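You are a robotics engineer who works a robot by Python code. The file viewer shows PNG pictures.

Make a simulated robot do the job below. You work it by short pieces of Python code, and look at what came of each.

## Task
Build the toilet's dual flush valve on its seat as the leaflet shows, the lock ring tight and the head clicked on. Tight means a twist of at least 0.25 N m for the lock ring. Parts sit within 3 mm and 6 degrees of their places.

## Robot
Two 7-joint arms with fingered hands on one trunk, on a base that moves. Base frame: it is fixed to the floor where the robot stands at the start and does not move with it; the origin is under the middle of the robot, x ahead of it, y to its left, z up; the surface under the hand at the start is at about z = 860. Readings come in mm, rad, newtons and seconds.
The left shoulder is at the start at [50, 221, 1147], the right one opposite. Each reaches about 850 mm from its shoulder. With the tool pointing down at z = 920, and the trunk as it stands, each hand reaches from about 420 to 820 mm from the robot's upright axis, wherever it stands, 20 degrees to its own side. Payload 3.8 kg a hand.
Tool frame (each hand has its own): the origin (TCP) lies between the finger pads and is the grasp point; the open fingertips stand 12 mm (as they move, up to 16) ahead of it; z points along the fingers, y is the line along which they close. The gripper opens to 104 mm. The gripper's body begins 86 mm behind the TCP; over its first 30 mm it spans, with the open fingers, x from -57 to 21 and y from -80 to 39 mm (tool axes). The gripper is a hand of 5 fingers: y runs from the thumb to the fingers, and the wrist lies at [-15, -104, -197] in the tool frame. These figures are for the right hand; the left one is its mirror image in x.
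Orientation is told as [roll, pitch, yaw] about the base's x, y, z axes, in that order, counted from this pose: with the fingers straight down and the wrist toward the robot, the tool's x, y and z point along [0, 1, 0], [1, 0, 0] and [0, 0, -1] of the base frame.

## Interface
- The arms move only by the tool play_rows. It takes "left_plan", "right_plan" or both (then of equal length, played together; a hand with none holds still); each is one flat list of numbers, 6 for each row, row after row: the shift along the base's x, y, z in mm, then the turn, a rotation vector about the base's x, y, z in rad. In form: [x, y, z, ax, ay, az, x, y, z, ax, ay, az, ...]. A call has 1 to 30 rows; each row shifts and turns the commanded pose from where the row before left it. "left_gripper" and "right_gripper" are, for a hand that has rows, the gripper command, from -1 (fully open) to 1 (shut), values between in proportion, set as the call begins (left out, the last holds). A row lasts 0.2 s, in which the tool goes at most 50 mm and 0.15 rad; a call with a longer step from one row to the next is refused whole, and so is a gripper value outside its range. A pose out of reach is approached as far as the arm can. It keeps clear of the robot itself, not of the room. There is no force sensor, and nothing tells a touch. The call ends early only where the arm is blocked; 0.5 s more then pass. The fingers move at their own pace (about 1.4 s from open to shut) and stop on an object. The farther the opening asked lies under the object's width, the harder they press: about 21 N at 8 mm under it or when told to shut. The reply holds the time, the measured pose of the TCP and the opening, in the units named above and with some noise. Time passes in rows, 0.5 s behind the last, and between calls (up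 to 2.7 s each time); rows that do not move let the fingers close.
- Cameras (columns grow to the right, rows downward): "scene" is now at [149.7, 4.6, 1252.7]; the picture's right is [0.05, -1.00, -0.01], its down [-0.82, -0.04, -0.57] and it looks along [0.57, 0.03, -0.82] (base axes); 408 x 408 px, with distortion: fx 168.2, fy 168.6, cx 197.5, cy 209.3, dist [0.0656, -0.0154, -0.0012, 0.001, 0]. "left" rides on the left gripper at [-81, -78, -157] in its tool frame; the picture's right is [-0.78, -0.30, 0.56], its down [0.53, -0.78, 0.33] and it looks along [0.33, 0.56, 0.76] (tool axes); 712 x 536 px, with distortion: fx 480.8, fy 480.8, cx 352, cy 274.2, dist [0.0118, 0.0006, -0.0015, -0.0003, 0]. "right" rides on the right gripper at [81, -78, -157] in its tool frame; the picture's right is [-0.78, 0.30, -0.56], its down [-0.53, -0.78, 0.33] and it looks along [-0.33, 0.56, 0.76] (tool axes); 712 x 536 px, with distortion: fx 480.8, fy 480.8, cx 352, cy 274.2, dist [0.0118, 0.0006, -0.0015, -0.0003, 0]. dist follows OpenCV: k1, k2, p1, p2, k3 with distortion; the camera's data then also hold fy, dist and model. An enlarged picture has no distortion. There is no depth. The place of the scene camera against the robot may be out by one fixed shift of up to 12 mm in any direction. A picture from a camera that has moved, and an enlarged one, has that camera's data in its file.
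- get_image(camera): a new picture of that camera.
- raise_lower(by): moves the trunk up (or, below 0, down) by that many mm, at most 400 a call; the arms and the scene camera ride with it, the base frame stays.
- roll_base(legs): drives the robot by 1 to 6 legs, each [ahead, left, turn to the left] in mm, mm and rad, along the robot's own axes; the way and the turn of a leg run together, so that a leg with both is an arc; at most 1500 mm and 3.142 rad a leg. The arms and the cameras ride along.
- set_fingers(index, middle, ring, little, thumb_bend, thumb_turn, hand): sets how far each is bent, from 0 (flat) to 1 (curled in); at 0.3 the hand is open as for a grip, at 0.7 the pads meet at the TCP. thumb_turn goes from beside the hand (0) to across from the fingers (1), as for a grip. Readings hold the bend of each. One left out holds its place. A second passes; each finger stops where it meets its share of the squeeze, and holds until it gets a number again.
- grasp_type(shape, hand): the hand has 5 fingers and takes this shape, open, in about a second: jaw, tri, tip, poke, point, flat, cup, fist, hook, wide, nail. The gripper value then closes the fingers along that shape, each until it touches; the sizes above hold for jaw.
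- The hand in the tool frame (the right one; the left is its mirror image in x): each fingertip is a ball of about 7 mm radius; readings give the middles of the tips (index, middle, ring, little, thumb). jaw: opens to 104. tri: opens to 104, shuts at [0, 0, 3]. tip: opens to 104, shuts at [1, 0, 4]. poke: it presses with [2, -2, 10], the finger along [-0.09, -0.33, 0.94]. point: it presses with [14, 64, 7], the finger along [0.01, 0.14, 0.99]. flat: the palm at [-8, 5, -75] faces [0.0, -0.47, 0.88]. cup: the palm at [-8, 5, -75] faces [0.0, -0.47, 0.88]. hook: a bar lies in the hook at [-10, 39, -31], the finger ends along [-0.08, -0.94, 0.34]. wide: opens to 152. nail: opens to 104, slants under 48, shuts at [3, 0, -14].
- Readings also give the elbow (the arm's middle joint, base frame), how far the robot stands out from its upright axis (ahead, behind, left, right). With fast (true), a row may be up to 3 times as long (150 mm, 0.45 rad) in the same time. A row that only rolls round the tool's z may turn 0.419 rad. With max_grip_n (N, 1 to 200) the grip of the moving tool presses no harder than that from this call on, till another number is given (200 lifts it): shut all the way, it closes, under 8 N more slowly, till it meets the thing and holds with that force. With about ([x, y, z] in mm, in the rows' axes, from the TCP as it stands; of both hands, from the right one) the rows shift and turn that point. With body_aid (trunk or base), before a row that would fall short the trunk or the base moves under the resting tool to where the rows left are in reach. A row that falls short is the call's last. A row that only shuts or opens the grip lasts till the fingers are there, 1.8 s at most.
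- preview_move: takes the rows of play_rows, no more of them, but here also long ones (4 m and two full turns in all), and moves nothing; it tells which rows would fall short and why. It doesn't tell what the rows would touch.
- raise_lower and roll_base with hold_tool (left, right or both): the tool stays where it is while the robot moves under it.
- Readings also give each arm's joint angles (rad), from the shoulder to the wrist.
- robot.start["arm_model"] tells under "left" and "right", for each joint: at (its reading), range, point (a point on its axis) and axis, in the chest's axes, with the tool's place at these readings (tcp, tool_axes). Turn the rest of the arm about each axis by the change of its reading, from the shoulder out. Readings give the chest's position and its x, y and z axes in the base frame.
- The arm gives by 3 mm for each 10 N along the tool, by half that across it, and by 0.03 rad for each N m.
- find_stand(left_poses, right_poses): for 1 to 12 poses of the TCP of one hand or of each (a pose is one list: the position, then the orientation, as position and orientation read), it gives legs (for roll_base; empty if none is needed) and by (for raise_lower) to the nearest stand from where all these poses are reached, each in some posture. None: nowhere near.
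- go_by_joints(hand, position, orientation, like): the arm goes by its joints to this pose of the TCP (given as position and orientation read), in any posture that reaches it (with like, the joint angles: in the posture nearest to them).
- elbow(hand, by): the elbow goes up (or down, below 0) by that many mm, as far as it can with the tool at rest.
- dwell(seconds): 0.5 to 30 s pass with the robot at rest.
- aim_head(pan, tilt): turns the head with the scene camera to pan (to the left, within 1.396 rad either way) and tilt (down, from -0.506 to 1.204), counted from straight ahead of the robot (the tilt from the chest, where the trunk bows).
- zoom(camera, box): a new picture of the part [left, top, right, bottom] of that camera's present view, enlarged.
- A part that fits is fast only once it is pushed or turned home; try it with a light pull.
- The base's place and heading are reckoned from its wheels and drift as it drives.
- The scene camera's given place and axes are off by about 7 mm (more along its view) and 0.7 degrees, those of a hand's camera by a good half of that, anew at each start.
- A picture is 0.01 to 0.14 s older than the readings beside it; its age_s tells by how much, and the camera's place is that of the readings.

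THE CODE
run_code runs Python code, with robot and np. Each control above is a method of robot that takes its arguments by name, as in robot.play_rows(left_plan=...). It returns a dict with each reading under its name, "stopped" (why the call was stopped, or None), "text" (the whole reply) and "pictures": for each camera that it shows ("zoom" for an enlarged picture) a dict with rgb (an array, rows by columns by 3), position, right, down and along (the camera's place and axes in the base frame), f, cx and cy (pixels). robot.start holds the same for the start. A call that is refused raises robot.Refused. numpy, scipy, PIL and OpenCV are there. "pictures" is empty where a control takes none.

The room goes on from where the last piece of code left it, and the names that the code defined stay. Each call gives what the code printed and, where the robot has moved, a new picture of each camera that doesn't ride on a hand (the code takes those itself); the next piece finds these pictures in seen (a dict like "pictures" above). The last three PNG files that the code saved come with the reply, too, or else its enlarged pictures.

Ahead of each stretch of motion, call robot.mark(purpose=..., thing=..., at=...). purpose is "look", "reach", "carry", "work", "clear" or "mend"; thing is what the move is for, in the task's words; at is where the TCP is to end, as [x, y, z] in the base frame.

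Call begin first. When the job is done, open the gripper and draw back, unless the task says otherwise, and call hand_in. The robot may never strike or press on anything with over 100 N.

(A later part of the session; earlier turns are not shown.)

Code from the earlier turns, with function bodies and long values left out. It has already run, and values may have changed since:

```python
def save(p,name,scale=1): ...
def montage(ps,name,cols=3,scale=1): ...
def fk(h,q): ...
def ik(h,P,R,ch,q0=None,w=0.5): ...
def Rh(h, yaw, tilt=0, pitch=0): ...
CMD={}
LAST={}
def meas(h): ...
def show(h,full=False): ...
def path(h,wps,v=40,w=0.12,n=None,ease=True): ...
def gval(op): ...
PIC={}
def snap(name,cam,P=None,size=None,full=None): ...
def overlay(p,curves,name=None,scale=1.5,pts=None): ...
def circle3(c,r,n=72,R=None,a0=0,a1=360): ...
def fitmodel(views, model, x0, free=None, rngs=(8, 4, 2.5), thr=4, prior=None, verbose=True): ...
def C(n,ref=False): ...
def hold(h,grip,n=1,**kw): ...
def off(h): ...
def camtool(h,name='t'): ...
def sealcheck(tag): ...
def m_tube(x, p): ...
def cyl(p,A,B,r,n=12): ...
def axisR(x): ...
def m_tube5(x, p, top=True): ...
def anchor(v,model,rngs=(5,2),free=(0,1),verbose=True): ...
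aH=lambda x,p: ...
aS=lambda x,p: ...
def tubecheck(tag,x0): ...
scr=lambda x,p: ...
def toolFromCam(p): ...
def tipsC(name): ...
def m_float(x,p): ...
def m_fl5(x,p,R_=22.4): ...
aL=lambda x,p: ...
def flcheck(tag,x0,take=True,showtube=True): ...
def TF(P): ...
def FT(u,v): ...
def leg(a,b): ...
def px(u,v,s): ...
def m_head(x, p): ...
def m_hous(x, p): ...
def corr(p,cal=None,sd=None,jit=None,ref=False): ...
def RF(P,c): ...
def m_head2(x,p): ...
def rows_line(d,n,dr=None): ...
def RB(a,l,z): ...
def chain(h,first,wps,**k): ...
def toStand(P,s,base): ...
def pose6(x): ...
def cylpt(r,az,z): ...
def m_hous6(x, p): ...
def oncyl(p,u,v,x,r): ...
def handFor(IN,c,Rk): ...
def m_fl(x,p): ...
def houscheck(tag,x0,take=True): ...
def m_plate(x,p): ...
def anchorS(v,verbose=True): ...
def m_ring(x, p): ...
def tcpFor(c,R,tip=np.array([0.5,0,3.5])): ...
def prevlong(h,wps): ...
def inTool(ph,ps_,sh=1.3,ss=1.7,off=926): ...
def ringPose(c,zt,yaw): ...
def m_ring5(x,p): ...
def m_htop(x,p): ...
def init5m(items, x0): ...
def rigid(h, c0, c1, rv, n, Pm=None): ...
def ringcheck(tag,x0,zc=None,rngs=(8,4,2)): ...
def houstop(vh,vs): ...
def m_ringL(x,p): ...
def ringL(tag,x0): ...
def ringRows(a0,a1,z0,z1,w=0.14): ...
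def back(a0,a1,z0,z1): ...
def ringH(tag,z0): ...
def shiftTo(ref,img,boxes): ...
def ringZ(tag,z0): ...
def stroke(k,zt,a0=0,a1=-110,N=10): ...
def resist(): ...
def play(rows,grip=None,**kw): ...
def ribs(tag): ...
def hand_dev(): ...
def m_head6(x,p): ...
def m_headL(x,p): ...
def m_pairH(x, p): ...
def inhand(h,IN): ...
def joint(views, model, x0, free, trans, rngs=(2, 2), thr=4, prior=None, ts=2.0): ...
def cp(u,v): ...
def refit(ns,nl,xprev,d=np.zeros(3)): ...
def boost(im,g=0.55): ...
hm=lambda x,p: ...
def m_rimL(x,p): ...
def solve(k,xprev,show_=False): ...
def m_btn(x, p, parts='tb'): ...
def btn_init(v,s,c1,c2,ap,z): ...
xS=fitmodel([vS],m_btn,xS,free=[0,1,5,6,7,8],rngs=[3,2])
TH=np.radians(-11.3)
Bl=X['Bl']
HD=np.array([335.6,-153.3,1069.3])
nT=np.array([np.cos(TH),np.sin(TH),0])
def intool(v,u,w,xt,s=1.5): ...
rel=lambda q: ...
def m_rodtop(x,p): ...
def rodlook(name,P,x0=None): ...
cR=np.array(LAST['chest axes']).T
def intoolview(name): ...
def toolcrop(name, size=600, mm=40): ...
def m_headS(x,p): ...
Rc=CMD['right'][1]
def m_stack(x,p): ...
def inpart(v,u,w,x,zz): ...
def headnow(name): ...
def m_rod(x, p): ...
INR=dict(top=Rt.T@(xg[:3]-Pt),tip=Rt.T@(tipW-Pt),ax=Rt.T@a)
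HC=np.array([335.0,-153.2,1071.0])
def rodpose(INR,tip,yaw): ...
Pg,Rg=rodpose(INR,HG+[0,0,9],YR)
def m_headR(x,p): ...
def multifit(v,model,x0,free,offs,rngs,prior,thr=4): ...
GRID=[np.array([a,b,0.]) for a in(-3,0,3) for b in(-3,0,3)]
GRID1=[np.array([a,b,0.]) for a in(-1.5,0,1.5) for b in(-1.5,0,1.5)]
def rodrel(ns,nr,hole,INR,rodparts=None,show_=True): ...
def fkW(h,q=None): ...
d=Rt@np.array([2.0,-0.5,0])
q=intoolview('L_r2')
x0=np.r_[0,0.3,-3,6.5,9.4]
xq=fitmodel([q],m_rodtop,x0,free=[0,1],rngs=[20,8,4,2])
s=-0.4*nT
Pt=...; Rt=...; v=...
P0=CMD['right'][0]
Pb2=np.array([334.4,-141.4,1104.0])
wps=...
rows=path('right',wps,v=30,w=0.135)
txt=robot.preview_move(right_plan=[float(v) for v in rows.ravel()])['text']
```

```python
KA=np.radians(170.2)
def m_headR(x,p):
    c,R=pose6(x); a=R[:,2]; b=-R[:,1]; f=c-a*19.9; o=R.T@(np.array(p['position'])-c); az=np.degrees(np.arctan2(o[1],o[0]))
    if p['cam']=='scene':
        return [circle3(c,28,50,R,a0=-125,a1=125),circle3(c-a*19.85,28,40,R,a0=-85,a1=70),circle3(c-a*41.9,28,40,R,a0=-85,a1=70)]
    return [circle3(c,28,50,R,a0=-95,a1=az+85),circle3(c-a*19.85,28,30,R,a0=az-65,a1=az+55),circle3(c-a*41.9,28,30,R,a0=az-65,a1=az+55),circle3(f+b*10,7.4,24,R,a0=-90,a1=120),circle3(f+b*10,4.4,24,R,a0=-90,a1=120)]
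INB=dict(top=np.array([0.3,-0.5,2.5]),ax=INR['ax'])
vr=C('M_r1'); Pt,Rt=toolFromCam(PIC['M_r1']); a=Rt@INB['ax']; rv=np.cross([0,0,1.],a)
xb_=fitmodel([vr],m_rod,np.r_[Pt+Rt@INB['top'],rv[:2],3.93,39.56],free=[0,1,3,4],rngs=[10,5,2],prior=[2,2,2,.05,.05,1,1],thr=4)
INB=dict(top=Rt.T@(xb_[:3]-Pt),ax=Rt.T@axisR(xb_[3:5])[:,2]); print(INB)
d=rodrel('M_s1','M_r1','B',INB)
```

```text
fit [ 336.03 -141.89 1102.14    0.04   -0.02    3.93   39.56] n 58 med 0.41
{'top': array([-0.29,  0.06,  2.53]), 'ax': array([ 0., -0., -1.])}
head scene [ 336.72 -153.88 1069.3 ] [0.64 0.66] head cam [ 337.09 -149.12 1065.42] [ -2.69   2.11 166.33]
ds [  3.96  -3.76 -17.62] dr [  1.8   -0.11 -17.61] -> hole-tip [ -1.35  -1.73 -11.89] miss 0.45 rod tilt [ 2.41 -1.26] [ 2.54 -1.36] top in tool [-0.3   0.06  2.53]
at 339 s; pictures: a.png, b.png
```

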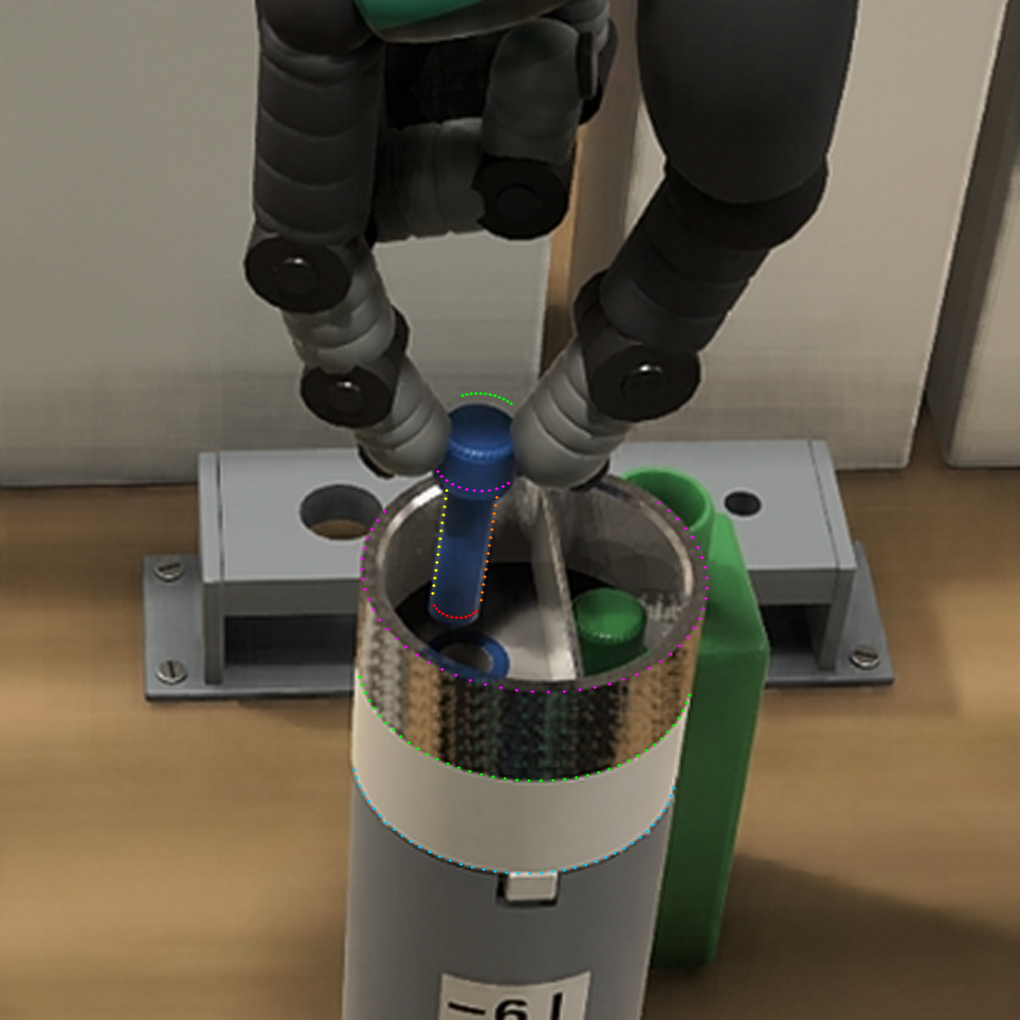

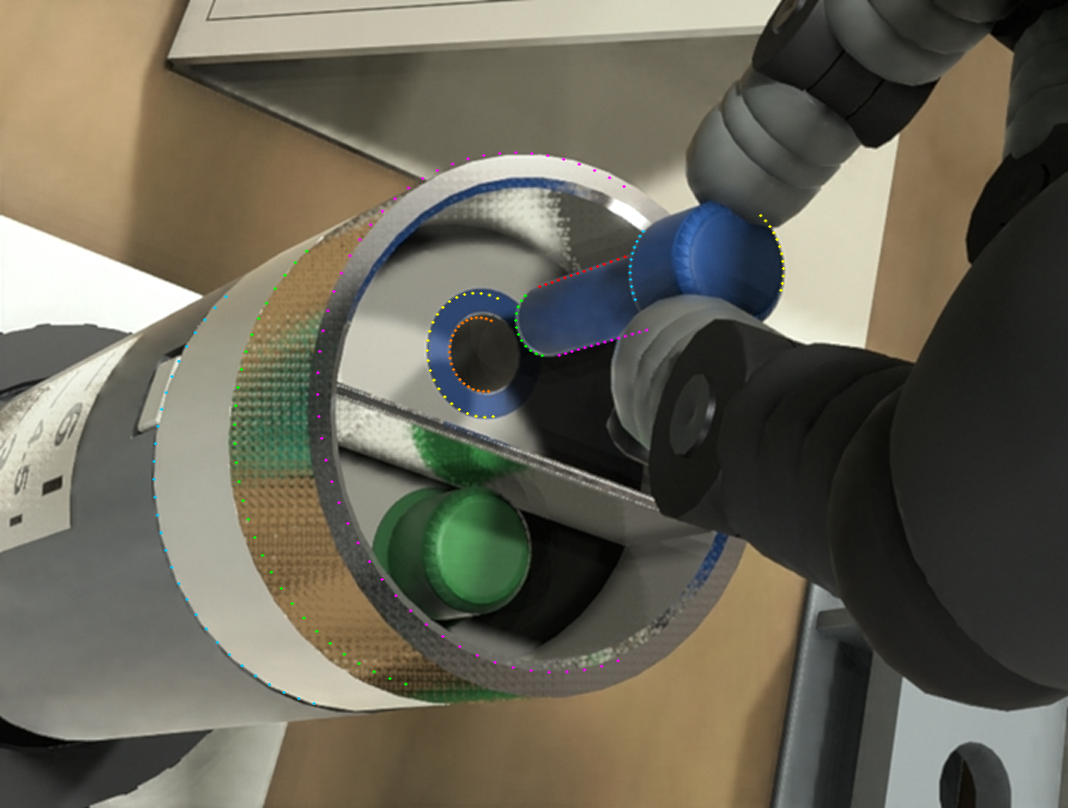

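```python
def headcam(vr,model=None):
    model=model or m_headR
    x=multifit(vr,model,np.r_[335.1,-152.4,1071.8,0.008,0.006,KA],[0,1],GRID1+GRID,[5,3,2],[5,5,5,.02,.02,.03])
    return fitmodel([vr],model,x,free=[0,1,2,3,4,5],rngs=[2,1.5],thr=4,verbose=False,prior=[1,1,1,.005,.005,.005])
def rodrel(ns,nr,hole,INR,rodparts=None,show_=True):
    vs=C(ns); vr=C(nr); Pt,Rt=toolFromCam(PIC[nr])
    hs=fitmodel([vs],m_headR,np.r_[336.8,-153.8,1069.3,0.008,0.013,KA],free=[0,1,3,4],rngs=[2,1.5],verbose=False)
    hr=headcam(vr)
    a=Rt@INR['ax']; rv=np.cross([0,0,1.],a); x0=np.r_[Pt+Rt@INR['top'],rv[:2],3.93,39.56]
    mr=m_rod if rodparts is None else (lambda x,p:[m_rod(x,p)[i] for i in rodparts])
    xr=fitmodel([vr],mr,x0,free=[0,1,3,4],rngs=[4,2],verbose=False,prior=[1,1,1,.03,.03,1,1],thr=4)
    off_=[0,13.4,-19.9] if hole=='G' else [0,-10,-19.9]
    Hs=pose6(hs)[0]+pose6(hs)[1]@off_; Hr=pose6(hr)[0]+pose6(hr)[1]@off_
    x1=xr.copy(); x1[:3]+=Hs-Hr
    xs=multifit(vs,mr,x1,[0,1,3,4],GRID1,[3,2],[3,3,3,.01,.01,1,1])
    tip=lambda x:x[:3]-axisR(x[3:5])[:,2]*x[6]
    ds=Hs-tip(xs); dr=Hr-tip(xr)
    rs=Hs-np.array(vs['position']); rs/=np.linalg.norm(rs); rr=Hr-np.array(vr['position']); rr/=np.linalg.norm(rr)
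    t=np.linalg.lstsq(np.c_[rs,-rr],dr-ds,rcond=None)[0]; d=(ds+t[0]*rs+dr+t[1]*rr)/2
    print('head scene',hs[:3],np.degrees(hs[3:5]),'head cam',hr[:3],np.degrees(hr[3:6]))
    print('ds',ds,'dr',dr,'-> hole-tip',d,'miss',np.linalg.norm(ds+t[0]*rs-dr-t[1]*rr).round(2),'rod tilt',np.degrees(xr[3:5]),np.degrees(xs[3:5]),'top in tool',Rt.T@(xr[:3]-Pt))
    if show_: overlay(vs,m_headR(hs,vs)+mr(xs,vs),'a.png',2.5); overlay(vr,m_headR(hr,vr)+mr(xr,vr),'b.png',1.5)
    return d
d=rodrel('M_s1','M_r1','B',INB)
```

```text
head scene [ 336.72 -153.88 1069.3 ] [0.64 0.66] head cam [ 334.27 -151.89 1071.15] [  0.66   0.37 170.74]
ds [ -0.6   -2.44 -11.26] dr [ -1.15  -1.55 -11.27] -> hole-tip [-1.92 -1.95 -9.85] miss 0.09 rod tilt [ 2.41 -1.26] [ 2.48 -0.81] top in tool [-0.3   0.06  2.53]
at 339 s; pictures: a.png, b.png
```

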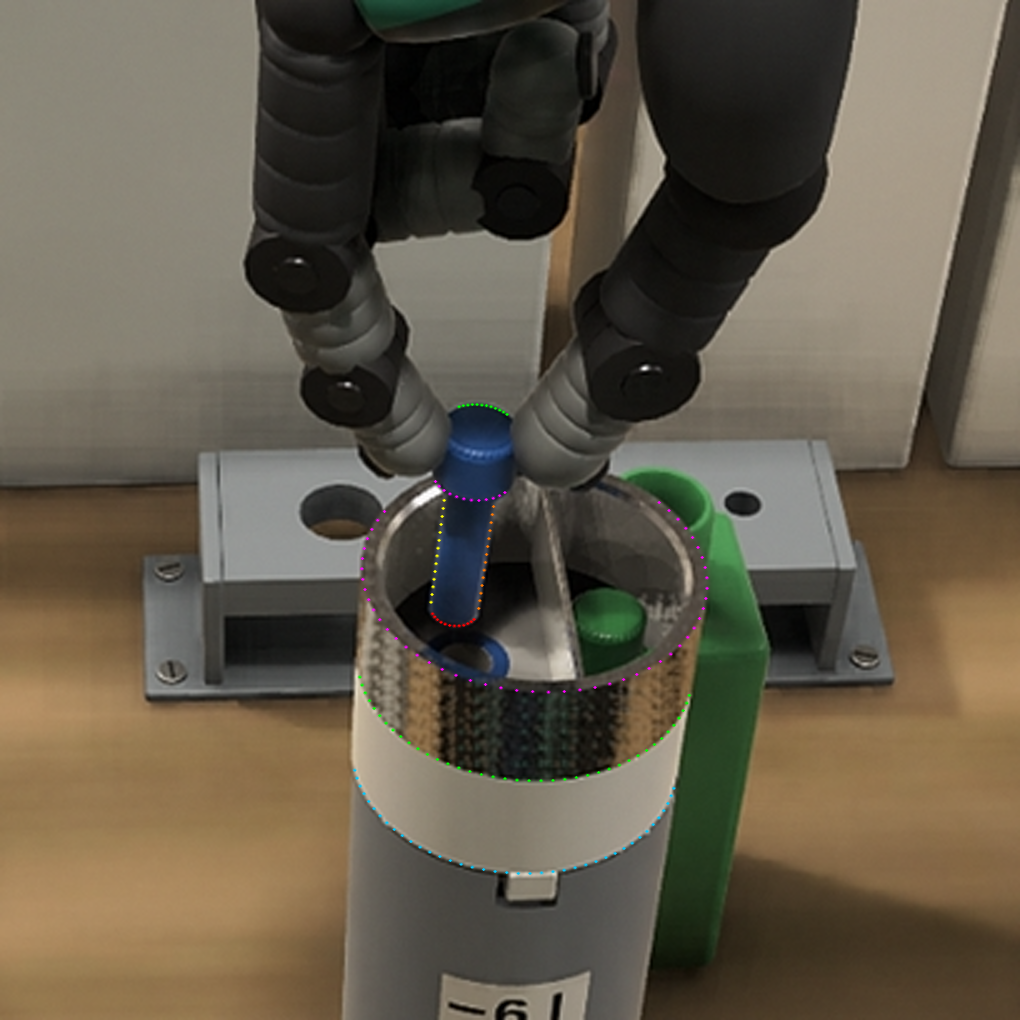

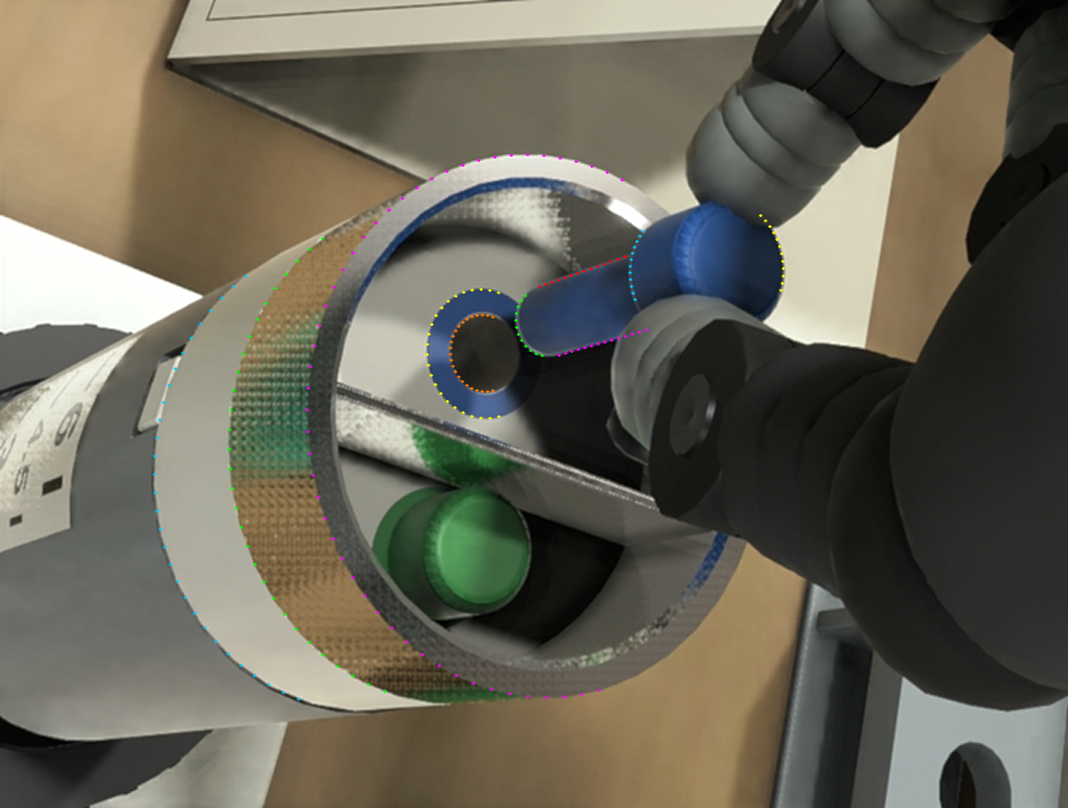

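```python
Pm,Rm=meas('right'); tipP=Pm+Rm@np.array([-0.3,0,42.])
rows=rigid('right',tipP,tipP+[-1.7,-1.9,-7.3],[-0.031,0.024,0],3); print(rows.sum(0))
play({'right':rows}); show('right')
snap('M_s2','scene',HD+[0,0,5],56); snap('M_r2','right',HC+[0,0,0],260)
d=rodrel('M_s2','M_r2','B',INB)
```

```text
[-0.69 -0.6  -7.26 -0.03  0.02  0.  ]
TEXT: ["right joints allow a turn about the tool's z of: [3.665, -2.094]"]
right t 342.4 pos [ 334.5 -142.9 1096.1] ori [0.003, -0.001, 1.258] open 10.5 | meas-cmd [ 0.8 -0.9 -0.6] [-3. -4.  1.]
head scene [ 336.63 -153.85 1069.3 ] [0.62 0.61] head cam [ 335.29 -152.96 1072.82] [  0.62   0.36 170.65]
ds [ 1.25 -0.56 -3.57] dr [ 1.    0.46 -3.54] -> hole-tip [ 0.09 -0.   -2.13] miss 0.4 rod tilt [0.47 0.06] [2.29 0.39] top in tool [-0.28  0.09  2.53]
at 343 s; pictures: scene, a.png, b.png
```

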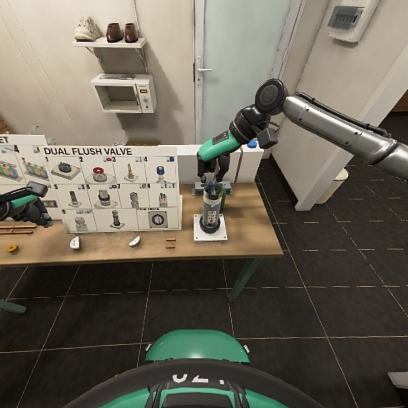

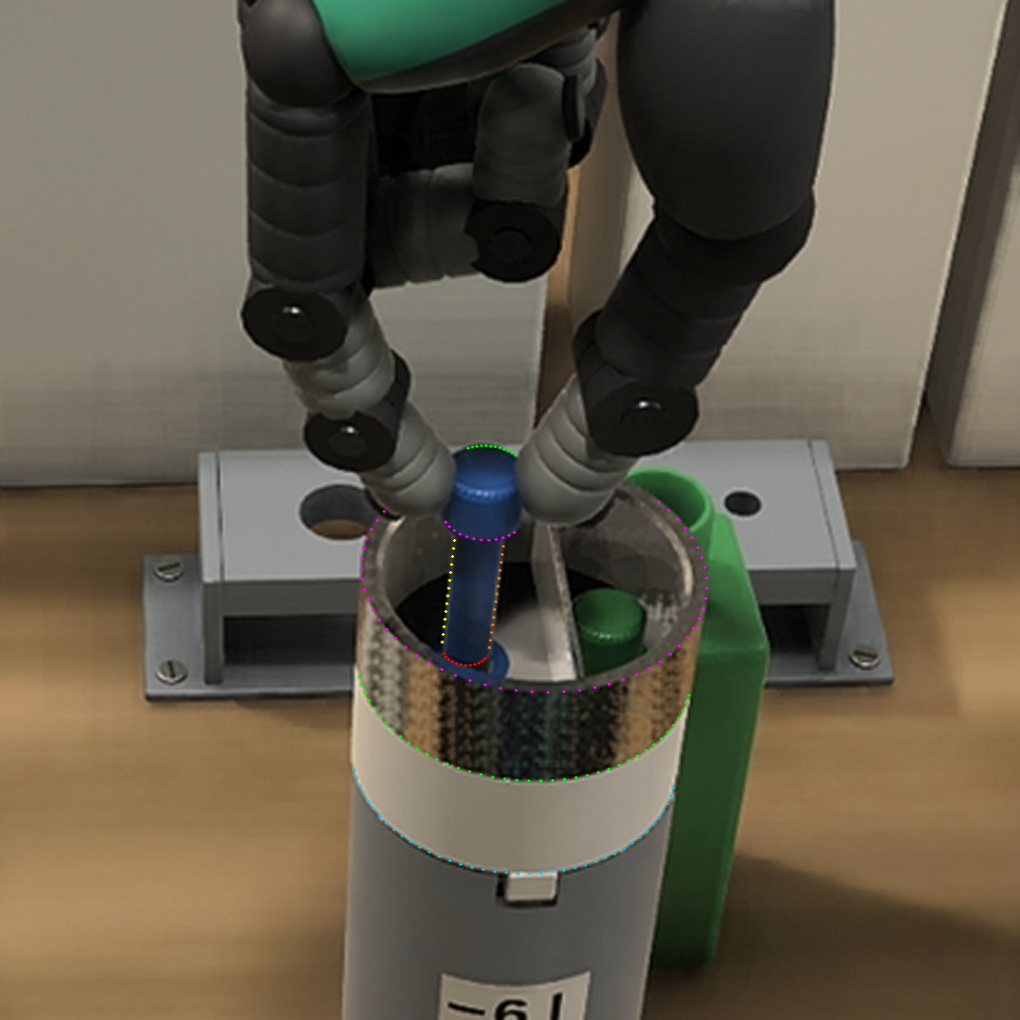

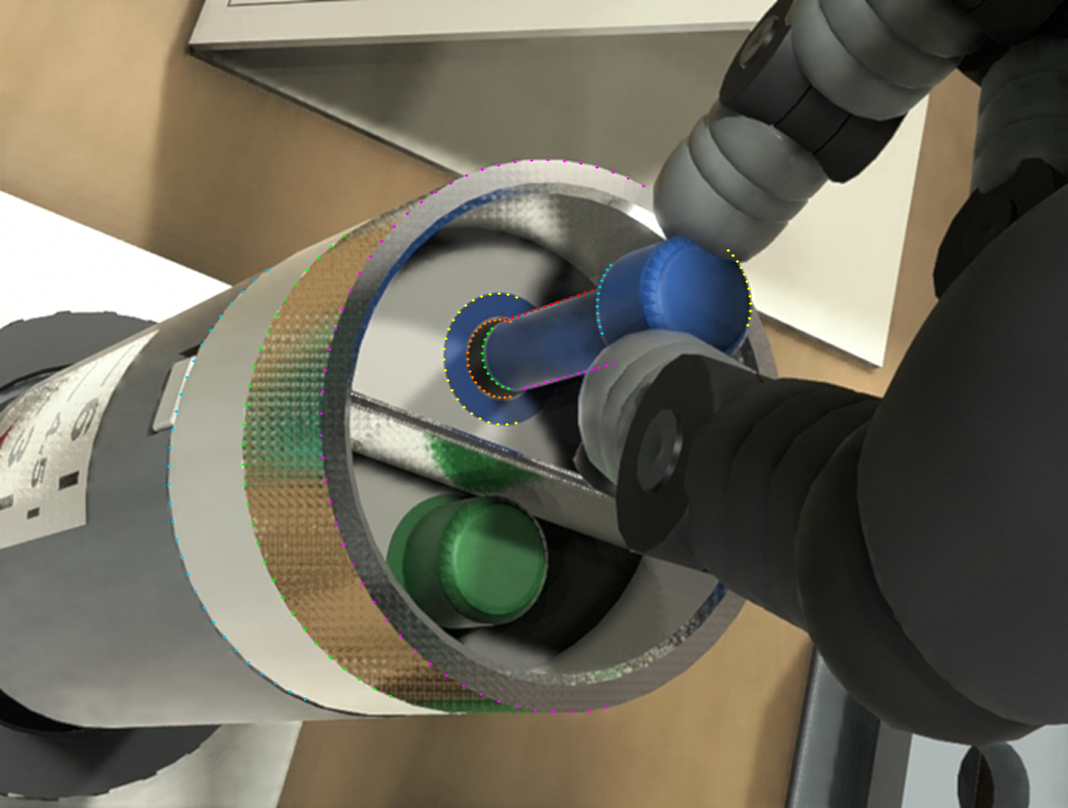

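```python
play({'right':np.array([[0.1,0,-2,0,0,0],[0,0,-2,0,0,0],[0,0,-2.5,0,0,0]])}); show('right')
snap('M_r3','right',HC+[0,0,0],260)
a,b=toolcrop('M_r2'),toolcrop('M_r3'); sh=shiftTo({'rgb':a},{'rgb':b},[((200,235,300,400),25)]); print(sh)
montage([toolcrop('M_r2',mm=60),toolcrop('M_r3',mm=60)],'c.png',2)
if abs(sh[0][0])<8 and abs(sh[0][1])<8 and off('right')[2]<2.5:
    play({'right':np.array([[0,0,-2.5,0,0,0],[0,0,-2.2,0,0,0]])}); show('right')
    robot.mark(purpose='clear',thing='blue rod',at=[335.0,-140.0,1110.0])
    hold('right',gval(19))
snap('M_s5','scene',HD+[0,0,5],56); snap('M_r5','right',HC+[0,0,0],260)
save(PIC['M_s5'],'a.png',2.5); save(PIC['M_r5'],'b.png',1.5)
```

```text
TEXT: ["right joints allow a turn about the tool's z of: [3.665, -2.094]"]
right t 345.7 pos [ 336.  -143.8 1090.8] ori [0.003, -0.001, 1.258] open 10.4 | meas-cmd [ 2.2 -1.8  0.6] [-3. -4.  1.]
[(-6.5, 0.25, 0.79)]
TEXT: ["right joints allow a turn about the tool's z of: [3.665, -2.094]"]
right t 348.0 pos [ 335.9 -141.9 1086.7] ori [0.003, -0.001, 1.258] open 10.4 | meas-cmd [2.1 0.1 1.2] [-3. -4.  1.]
TEXT: ["right joints allow a turn about the tool's z of: [3.665, -2.094]"]
right t 349.6 pos [ 335.8 -141.9 1086.8] ori [0.003, -0.001, 1.258] open 18.2 | meas-cmd [2.  0.1 1.3] [-3. -4.  1.]
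  tips [[-0.1, 16.8, 3.8], [-8.2, -3.1, -49.2], [-24.5, -6.5, -57.9], [-36.9, -7.9, -62.9], [-0.2, -16.4, 3.0]] bend [0.62, 0.94, 0.97, 0.97, 0.64, 1.0] 
  q [1.267, 0.607, -1.19, 1.546, 1.695, -1.234, -0.675] elbow [35.9, -410.9, 1232.8] chest [-149.7, 12.7, 1302.1] [0.9693, -0.2451, -0.0195] base [-124.6, 9.4, -0.247]
at 350 s; pictures: scene, c.png, a.png, b.png
```

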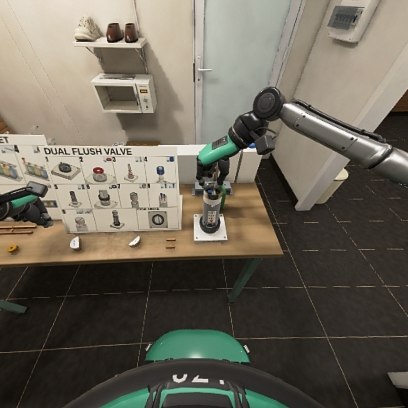

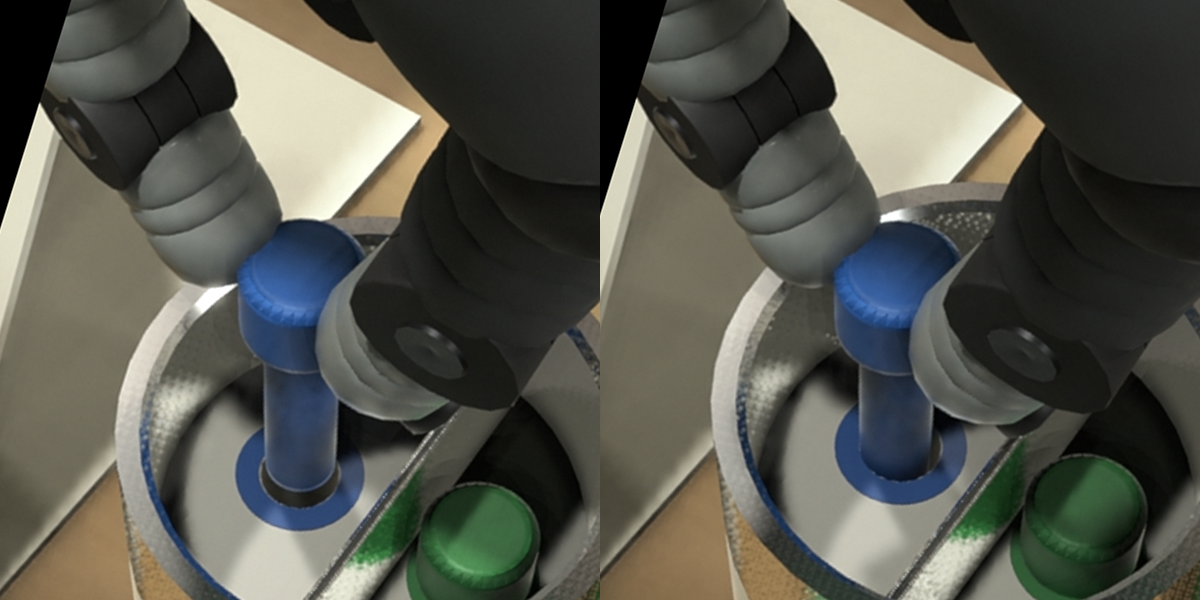

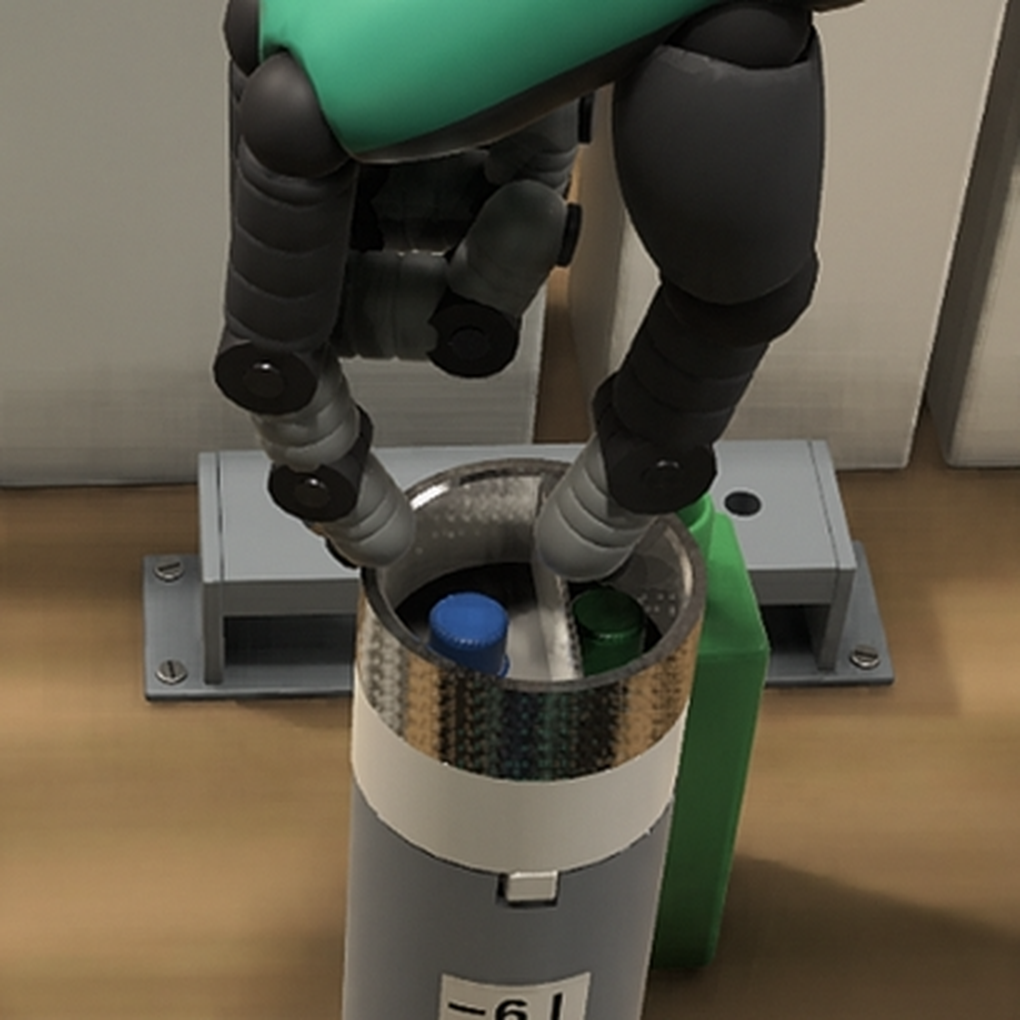

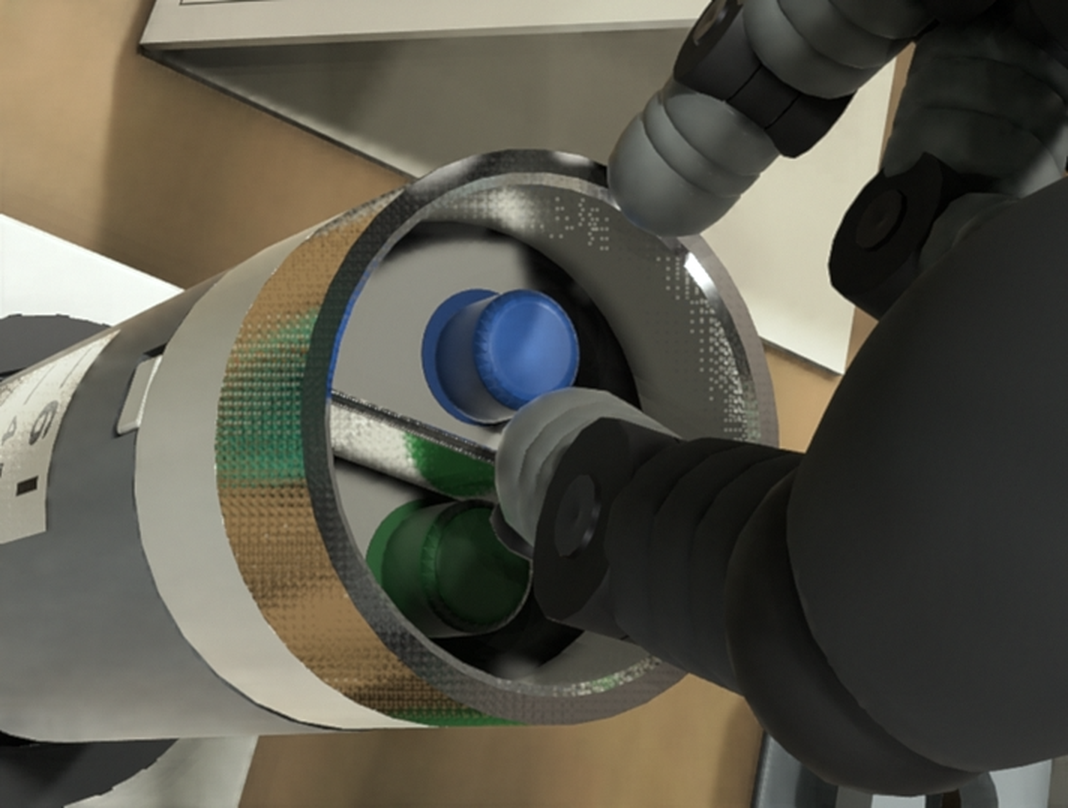

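```python
BS=np.array([343.5,129.0,879.8]); aS=np.radians(-139.6); gS=BS+14.9*np.array([np.cos(aS),np.sin(aS),0])
RS=Rh('right',aS+np.pi); P0=CMD['right'][0]
robot.mark(purpose='reach',thing='small button',at=[float(gS[0]),float(gS[1]),879.6])
wps=[(P0+[0,6,22],CMD['right'][1]),(np.array([333,-40,1100.]),Rh('right',np.radians(62))),(np.array([331,70,1010.]),Rh('right',np.radians(47))),(gS+[0,-3,55],RS),(gS+[0,0,25],RS)]
rows=path('right',wps,v=38); print(len(rows))
txt=robot.preview_move(right_plan=[float(v) for v in rows.ravel()])['text']; print(txt)
ch=(np.array(LAST['chest position']),np.array(LAST['chest axes']).T)
q,e,pts=ik('right',gS,RS,ch,LAST['right_joint angles']); print(q.round(2),e,pts.round(0))
```

```text
12
every row is in reach
right fingertips at the last pose, as now bent (base frame): [[347.0, 129.0, 901.0], [337.0, 109.0, 952.0], [345.0, 95.0, 961.0], [352.0, 85.0, 967.0], [321.0, 107.0, 902.0]]
[ 0.88 -0.07 -1.39  1.21  0.62 -0.89  0.36] 0.004492834057876157 [[-149. -144. 1302.]
 [-166. -211. 1302.]
 [-100. -222. 1245.]
 [  63. -219. 1117.]
 [ 138. -145. 1091.]
 [ 262.   40. 1077.]
 [ 288.   62. 1033.]]
at 350 s; pictures: scene
```

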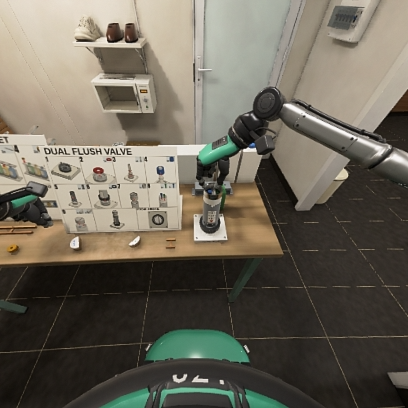

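```python
play({'right':rows},{'right':gval(28)}); show('right',True)
snap('N_r1','right',gS,240); snap('N_s1','scene',gS+[0,0,10],45)
vr=C('N_r1'); Pt,Rt=toolFromCam(PIC['N_r1']); print(Pt)
xb0=np.r_[BS,0,0,aS,23.2,6.6,19.8]
xbr=multifit(vr,m_btn,xb0,[0,1,5],GRID,[10,5,2],[5,5,5,.02,.02,.05,1,1,1]); xbr=fitmodel([vr],m_btn,xbr,free=[0,1,5,6,7,8],rngs=[2,2],thr=4); print(np.degrees(xbr[5]))
overlay(vr,m_btn(xbr,vr),'a.png',1.5); vs=C('N_s1'); overlay(vs,m_btn(xS,vs),'b.png',2)
```

```text
TEXT: ["right joints allow a turn about the tool's z of: [1.047, -1.047]"]
right t 354.9 pos [333.9 116.6 903.7] ori [0.0, 0.002, 0.707] open 25.9 | meas-cmd [ 1.7 -2.7 -1.1] [-1.  2.  2.]
  tips [[0.1, 20.1, 3.9], [-9.8, -3.8, -47.8], [-25.0, -6.4, -56.1], [-36.9, -7.7, -62.2], [0.2, -22.0, 3.6]] bend [0.59, 0.93, 0.95, 0.96, 0.61, 1.0] 
  q [1.084, -0.031, -1.585, 1.264, 0.778, -0.841, 0.515] elbow [92.1, -235.9, 1162.9] chest [-149.7, 12.8, 1302.4] [0.9693, -0.2451, -0.0194] base [-124.7, 9.3, -0.247]
[333.38 116.2  903.25]
fit [344.81 129.82 879.8    0.     0.    -2.44  23.09   6.67  20.28] n 52 med 0.36
-139.9688764655042
at 355 s; pictures: scene, a.png, b.png
```

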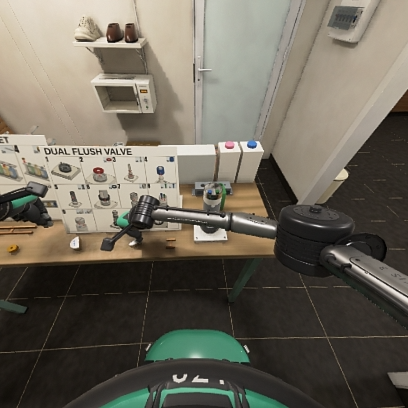

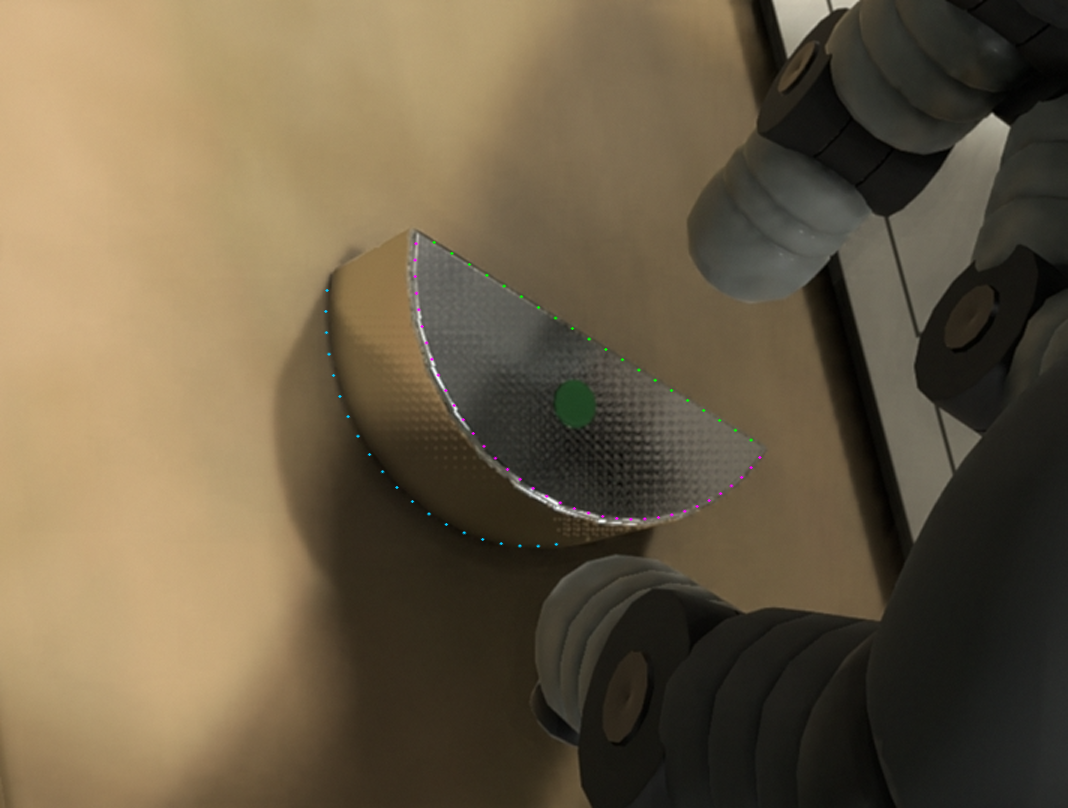

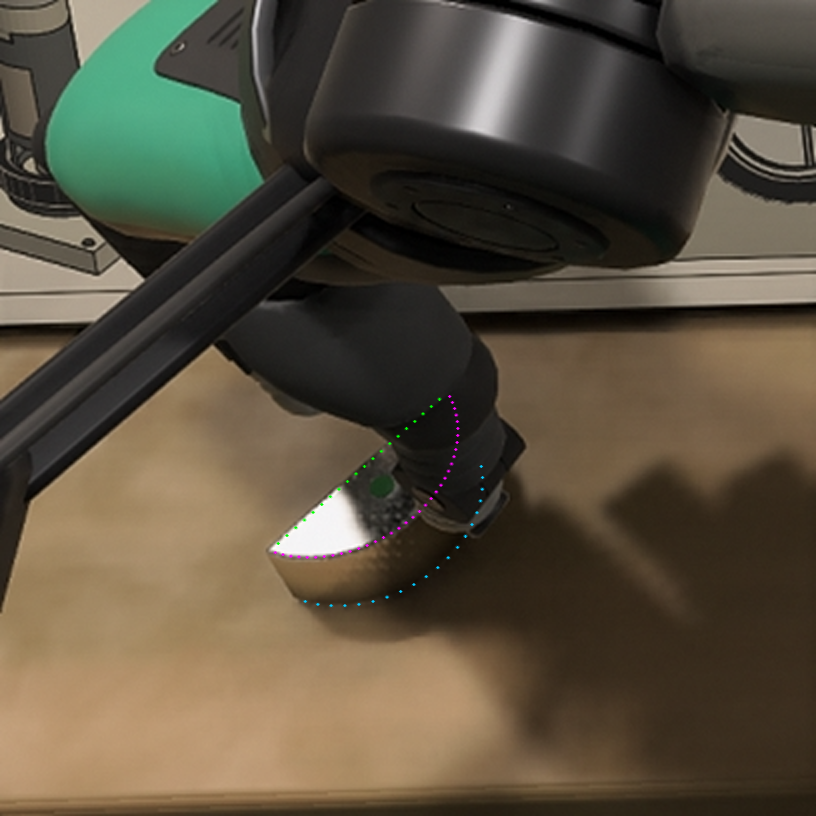

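```python
play({'right':np.array([[-0.3,1.8,-9,0,0,-0.004],[-0.1,1.2,-9,0,0,-0.004],[0,0.3,-5,0,0,0],[0,0,-2,0,0,0]])}); show('right',True)
snap('N_r2','right',gS,240); vr=C('N_r2'); Pt,Rt=toolFromCam(PIC['N_r2']); print(Pt)
x=multifit(vr,m_btn,xbr,[0,1,5],GRID1,[6,3,2],[5,5,5,.02,.02,.05,1,1,1]); x2=fitmodel([vr],m_btn,x,free=[0,1,2,5],rngs=[2,2],thr=4)
for y in (x,x2):
    g=y[:3]+pose6(y)[1]@[14.9,0,0]; print('grip centre in tool',Rt.T@(g-Pt),np.degrees(y[5]))
overlay(vr,m_btn(x,vr),'a.png',1.5)
```

```text
TEXT: ["right joints allow a turn about the tool's z of: [0.873, -0.873]"]
right t 358.4 pos [334.5 122.7 880. ] ori [-0.003, 0.003, 0.698] open 25.9 | meas-cmd [2.7 0.1 0.2] [-4.  1.  1.]
  tips [[0.1, 20.1, 3.9], [-9.8, -3.8, -47.8], [-25.0, -6.4, -56.1], [-36.9, -7.7, -62.2], [0.2, -22.0, 3.6]] bend [0.59, 0.93, 0.95, 0.96, 0.61, 1.0] 
  q [1.044, -0.066, -1.6, 1.192, 0.745, -0.801, 0.518] elbow [88.3, -224.5, 1150.4] chest [-149.7, 12.8, 1302.4] [0.9693, -0.2451, -0.0194] base [-124.6, 9.3, -0.247]
[334.38 122.57 879.61]
fit [346.24 130.65 878.94   0.     0.    -2.46  23.09   6.67  20.28] n 46 med 0.42
grip centre in tool [-0.87 -1.06 -0.19] -140.870918724562
grip centre in tool [-1.18 -0.62  0.67] -140.96208155887166
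at 359 s; pictures: scene, a.png
```

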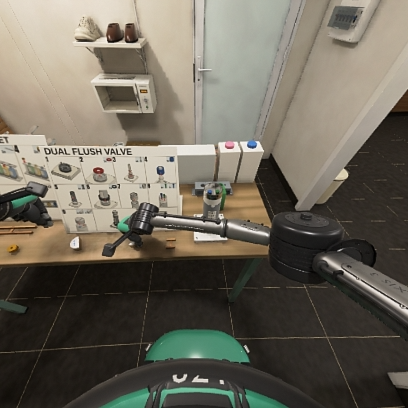

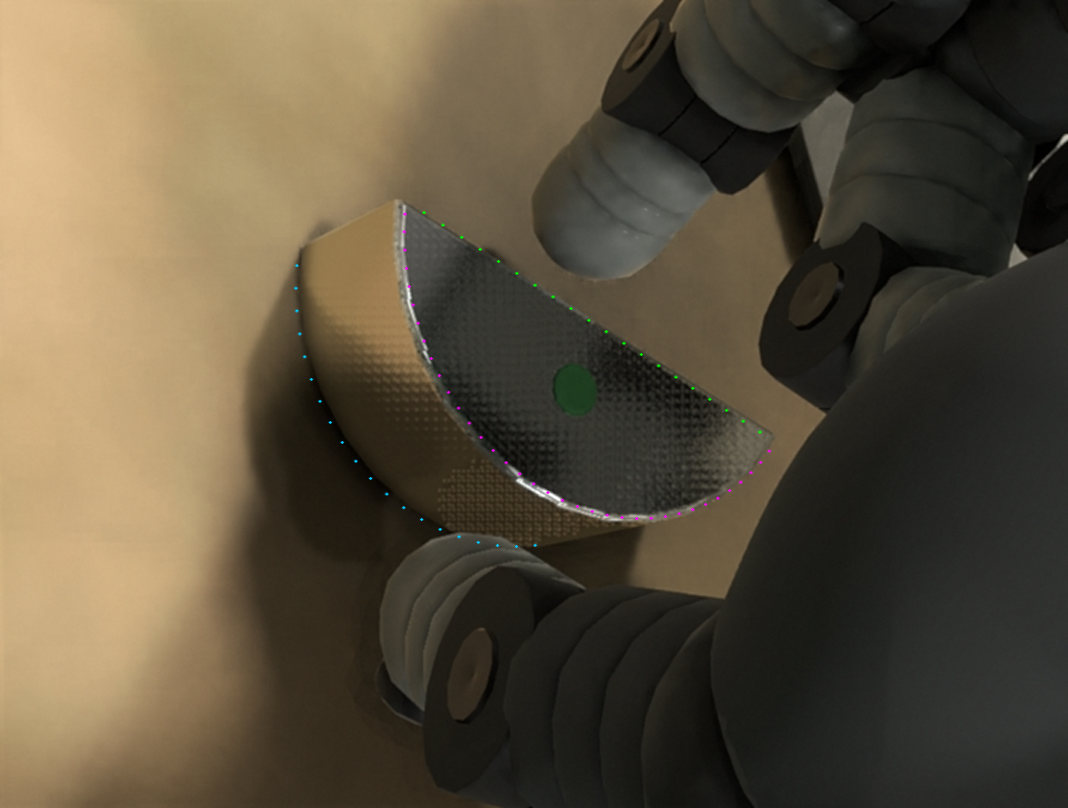

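```python
hold('right',1.0,max_grip_n=8)
snap('N_r3','right',gS,240); vr=C('N_r3'); Pt,Rt=toolFromCam(PIC['N_r3']); print(Pt)
def m_btnH(x,p):
    # held small button: leave out what the fingers hide
    c,R=pose6(x); r,f,h=x[6:9]; a=R[:,2]; A=np.degrees(np.arccos(f/r)); w=np.sqrt(r*r-f*f)
    if p['cam']=='scene':
        return [circle3(c,r,20,R,a0=-A+3,a1=-25),c+np.linspace([f,w-2,0],[f,10,0],8)@R.T,circle3(c-a*h,r,20,R,a0=-A+3,a1=-20),c+np.linspace([f,-w+2,0],[f,-10,0],8)@R.T]
    return [circle3(c,r,20,R,a0=-A+3,a1=-22),circle3(c,r,10,R,a0=48,a1=A-3),c+np.linspace([f,-w+2,0],[f,-7,0],12)@R.T,c+np.linspace([f,8,0],[f,w-2,0],10)@R.T,circle3(c-a*h,r,16,R,a0=-A+3,a1=-22),c+np.linspace([f,-w,-2],[f,-w,-h+2],8)@R.T]
x3=multifit(vr,m_btnH,x,[0,1,5],GRID1,[6,3,2],[5,5,5,.02,.02,.05,1,1,1]); x3=fitmodel([vr],m_btnH,x3,free=[0,1,3,4,5],rngs=[2,2],thr=4,prior=[1,1,1,.02,.02,.05,1,1,1])
print(np.degrees(x3[3:6]),Rt.T@(x3[:3]+pose6(x3)[1]@[14.9,0,0]-Pt))
overlay(vr,m_btnH(x3,vr),'a.png',1.5)
```

```text
TEXT: ["right joints allow a turn about the tool's z of: [0.873, -0.873]"]
right t 362.0 pos [334.3 122.7 880. ] ori [-0.003, 0.003, 0.698] open 14.3 | meas-cmd [2.5 0.1 0.2] [-4.  1.  1.]
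  tips [[1.4, 14.8, 3.6], [-9.1, -3.5, -52.8], [-25.6, -7.0, -60.6], [-36.5, -8.0, -66.3], [-0.8, -12.7, 2.4]] bend [0.64, 0.96, 0.98, 0.99, 0.65, 1.0] 
  q [1.044, -0.066, -1.6, 1.194, 0.744, -0.801, 0.52] elbow [88.3, -224.5, 1150.4] chest [-149.7, 12.8, 1302.4] [0.9693, -0.2451, -0.0193] base [-124.6, 9.4, -0.247]
[334.29 122.36 879.62]
fit [346.32 131.96 879.8    0.     0.01  -2.44  23.09   6.67  20.28] n 50 med 0.24
[   0.22    0.35 -139.54] [-0.5   0.49 -0.21]
at 362 s; pictures: scene, a.png
```

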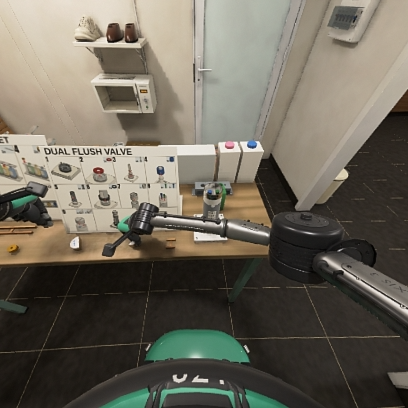

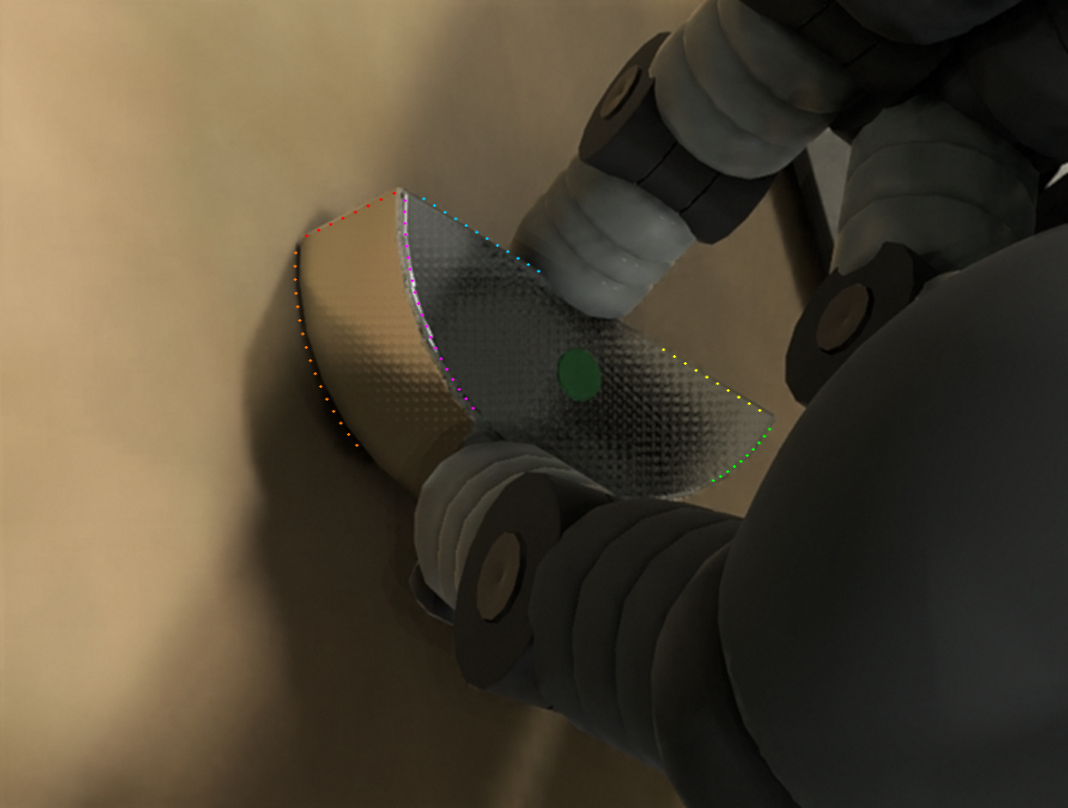

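```python
INS=(Rt.T@(x3[:3]-Pt),Rt.T@pose6(np.r_[x3[:3],0,0,x3[5]])[1])
snap('O_l1','left',np.array([376,316,875.]),170); vl=C('O_l1'); PtL,RtL=toolFromCam(PIC['O_l1']); print(PtL,meas('left')[0])
xl0=np.r_[376.5,311.3,879.8,0,0,np.radians(101.8),23.2,-2.9,19.8]
xl1=multifit(vl,m_btn,xl0,[0,1,5],GRID+[np.array([-6,0,0.]),np.array([6,0,0.]),np.array([0,6,0.]),np.array([0,-6,0.])],[10,5,2],[5,5,5,.02,.02,.05,1,1,1]); xl1=fitmodel([vl],m_btn,xl1,free=[0,1,5,6,7,8],rngs=[2,2],thr=4); print(np.degrees(xl1[5]))
overlay(vl,m_btn(xl1,vl),'a.png',1.5); snap('O_l1f','left'); save(PIC['O_l1f'],'b.png',1.5)
```

```text
[ 372.7   323.7  1002.55] [ 371.5  324.2 1002.2]
fit [379.34 311.17 879.8    0.     0.     1.78  23.06  -2.84  19.44] n 65 med 0.09
101.83729419100555
at 366 s; pictures: a.png, b.png
```

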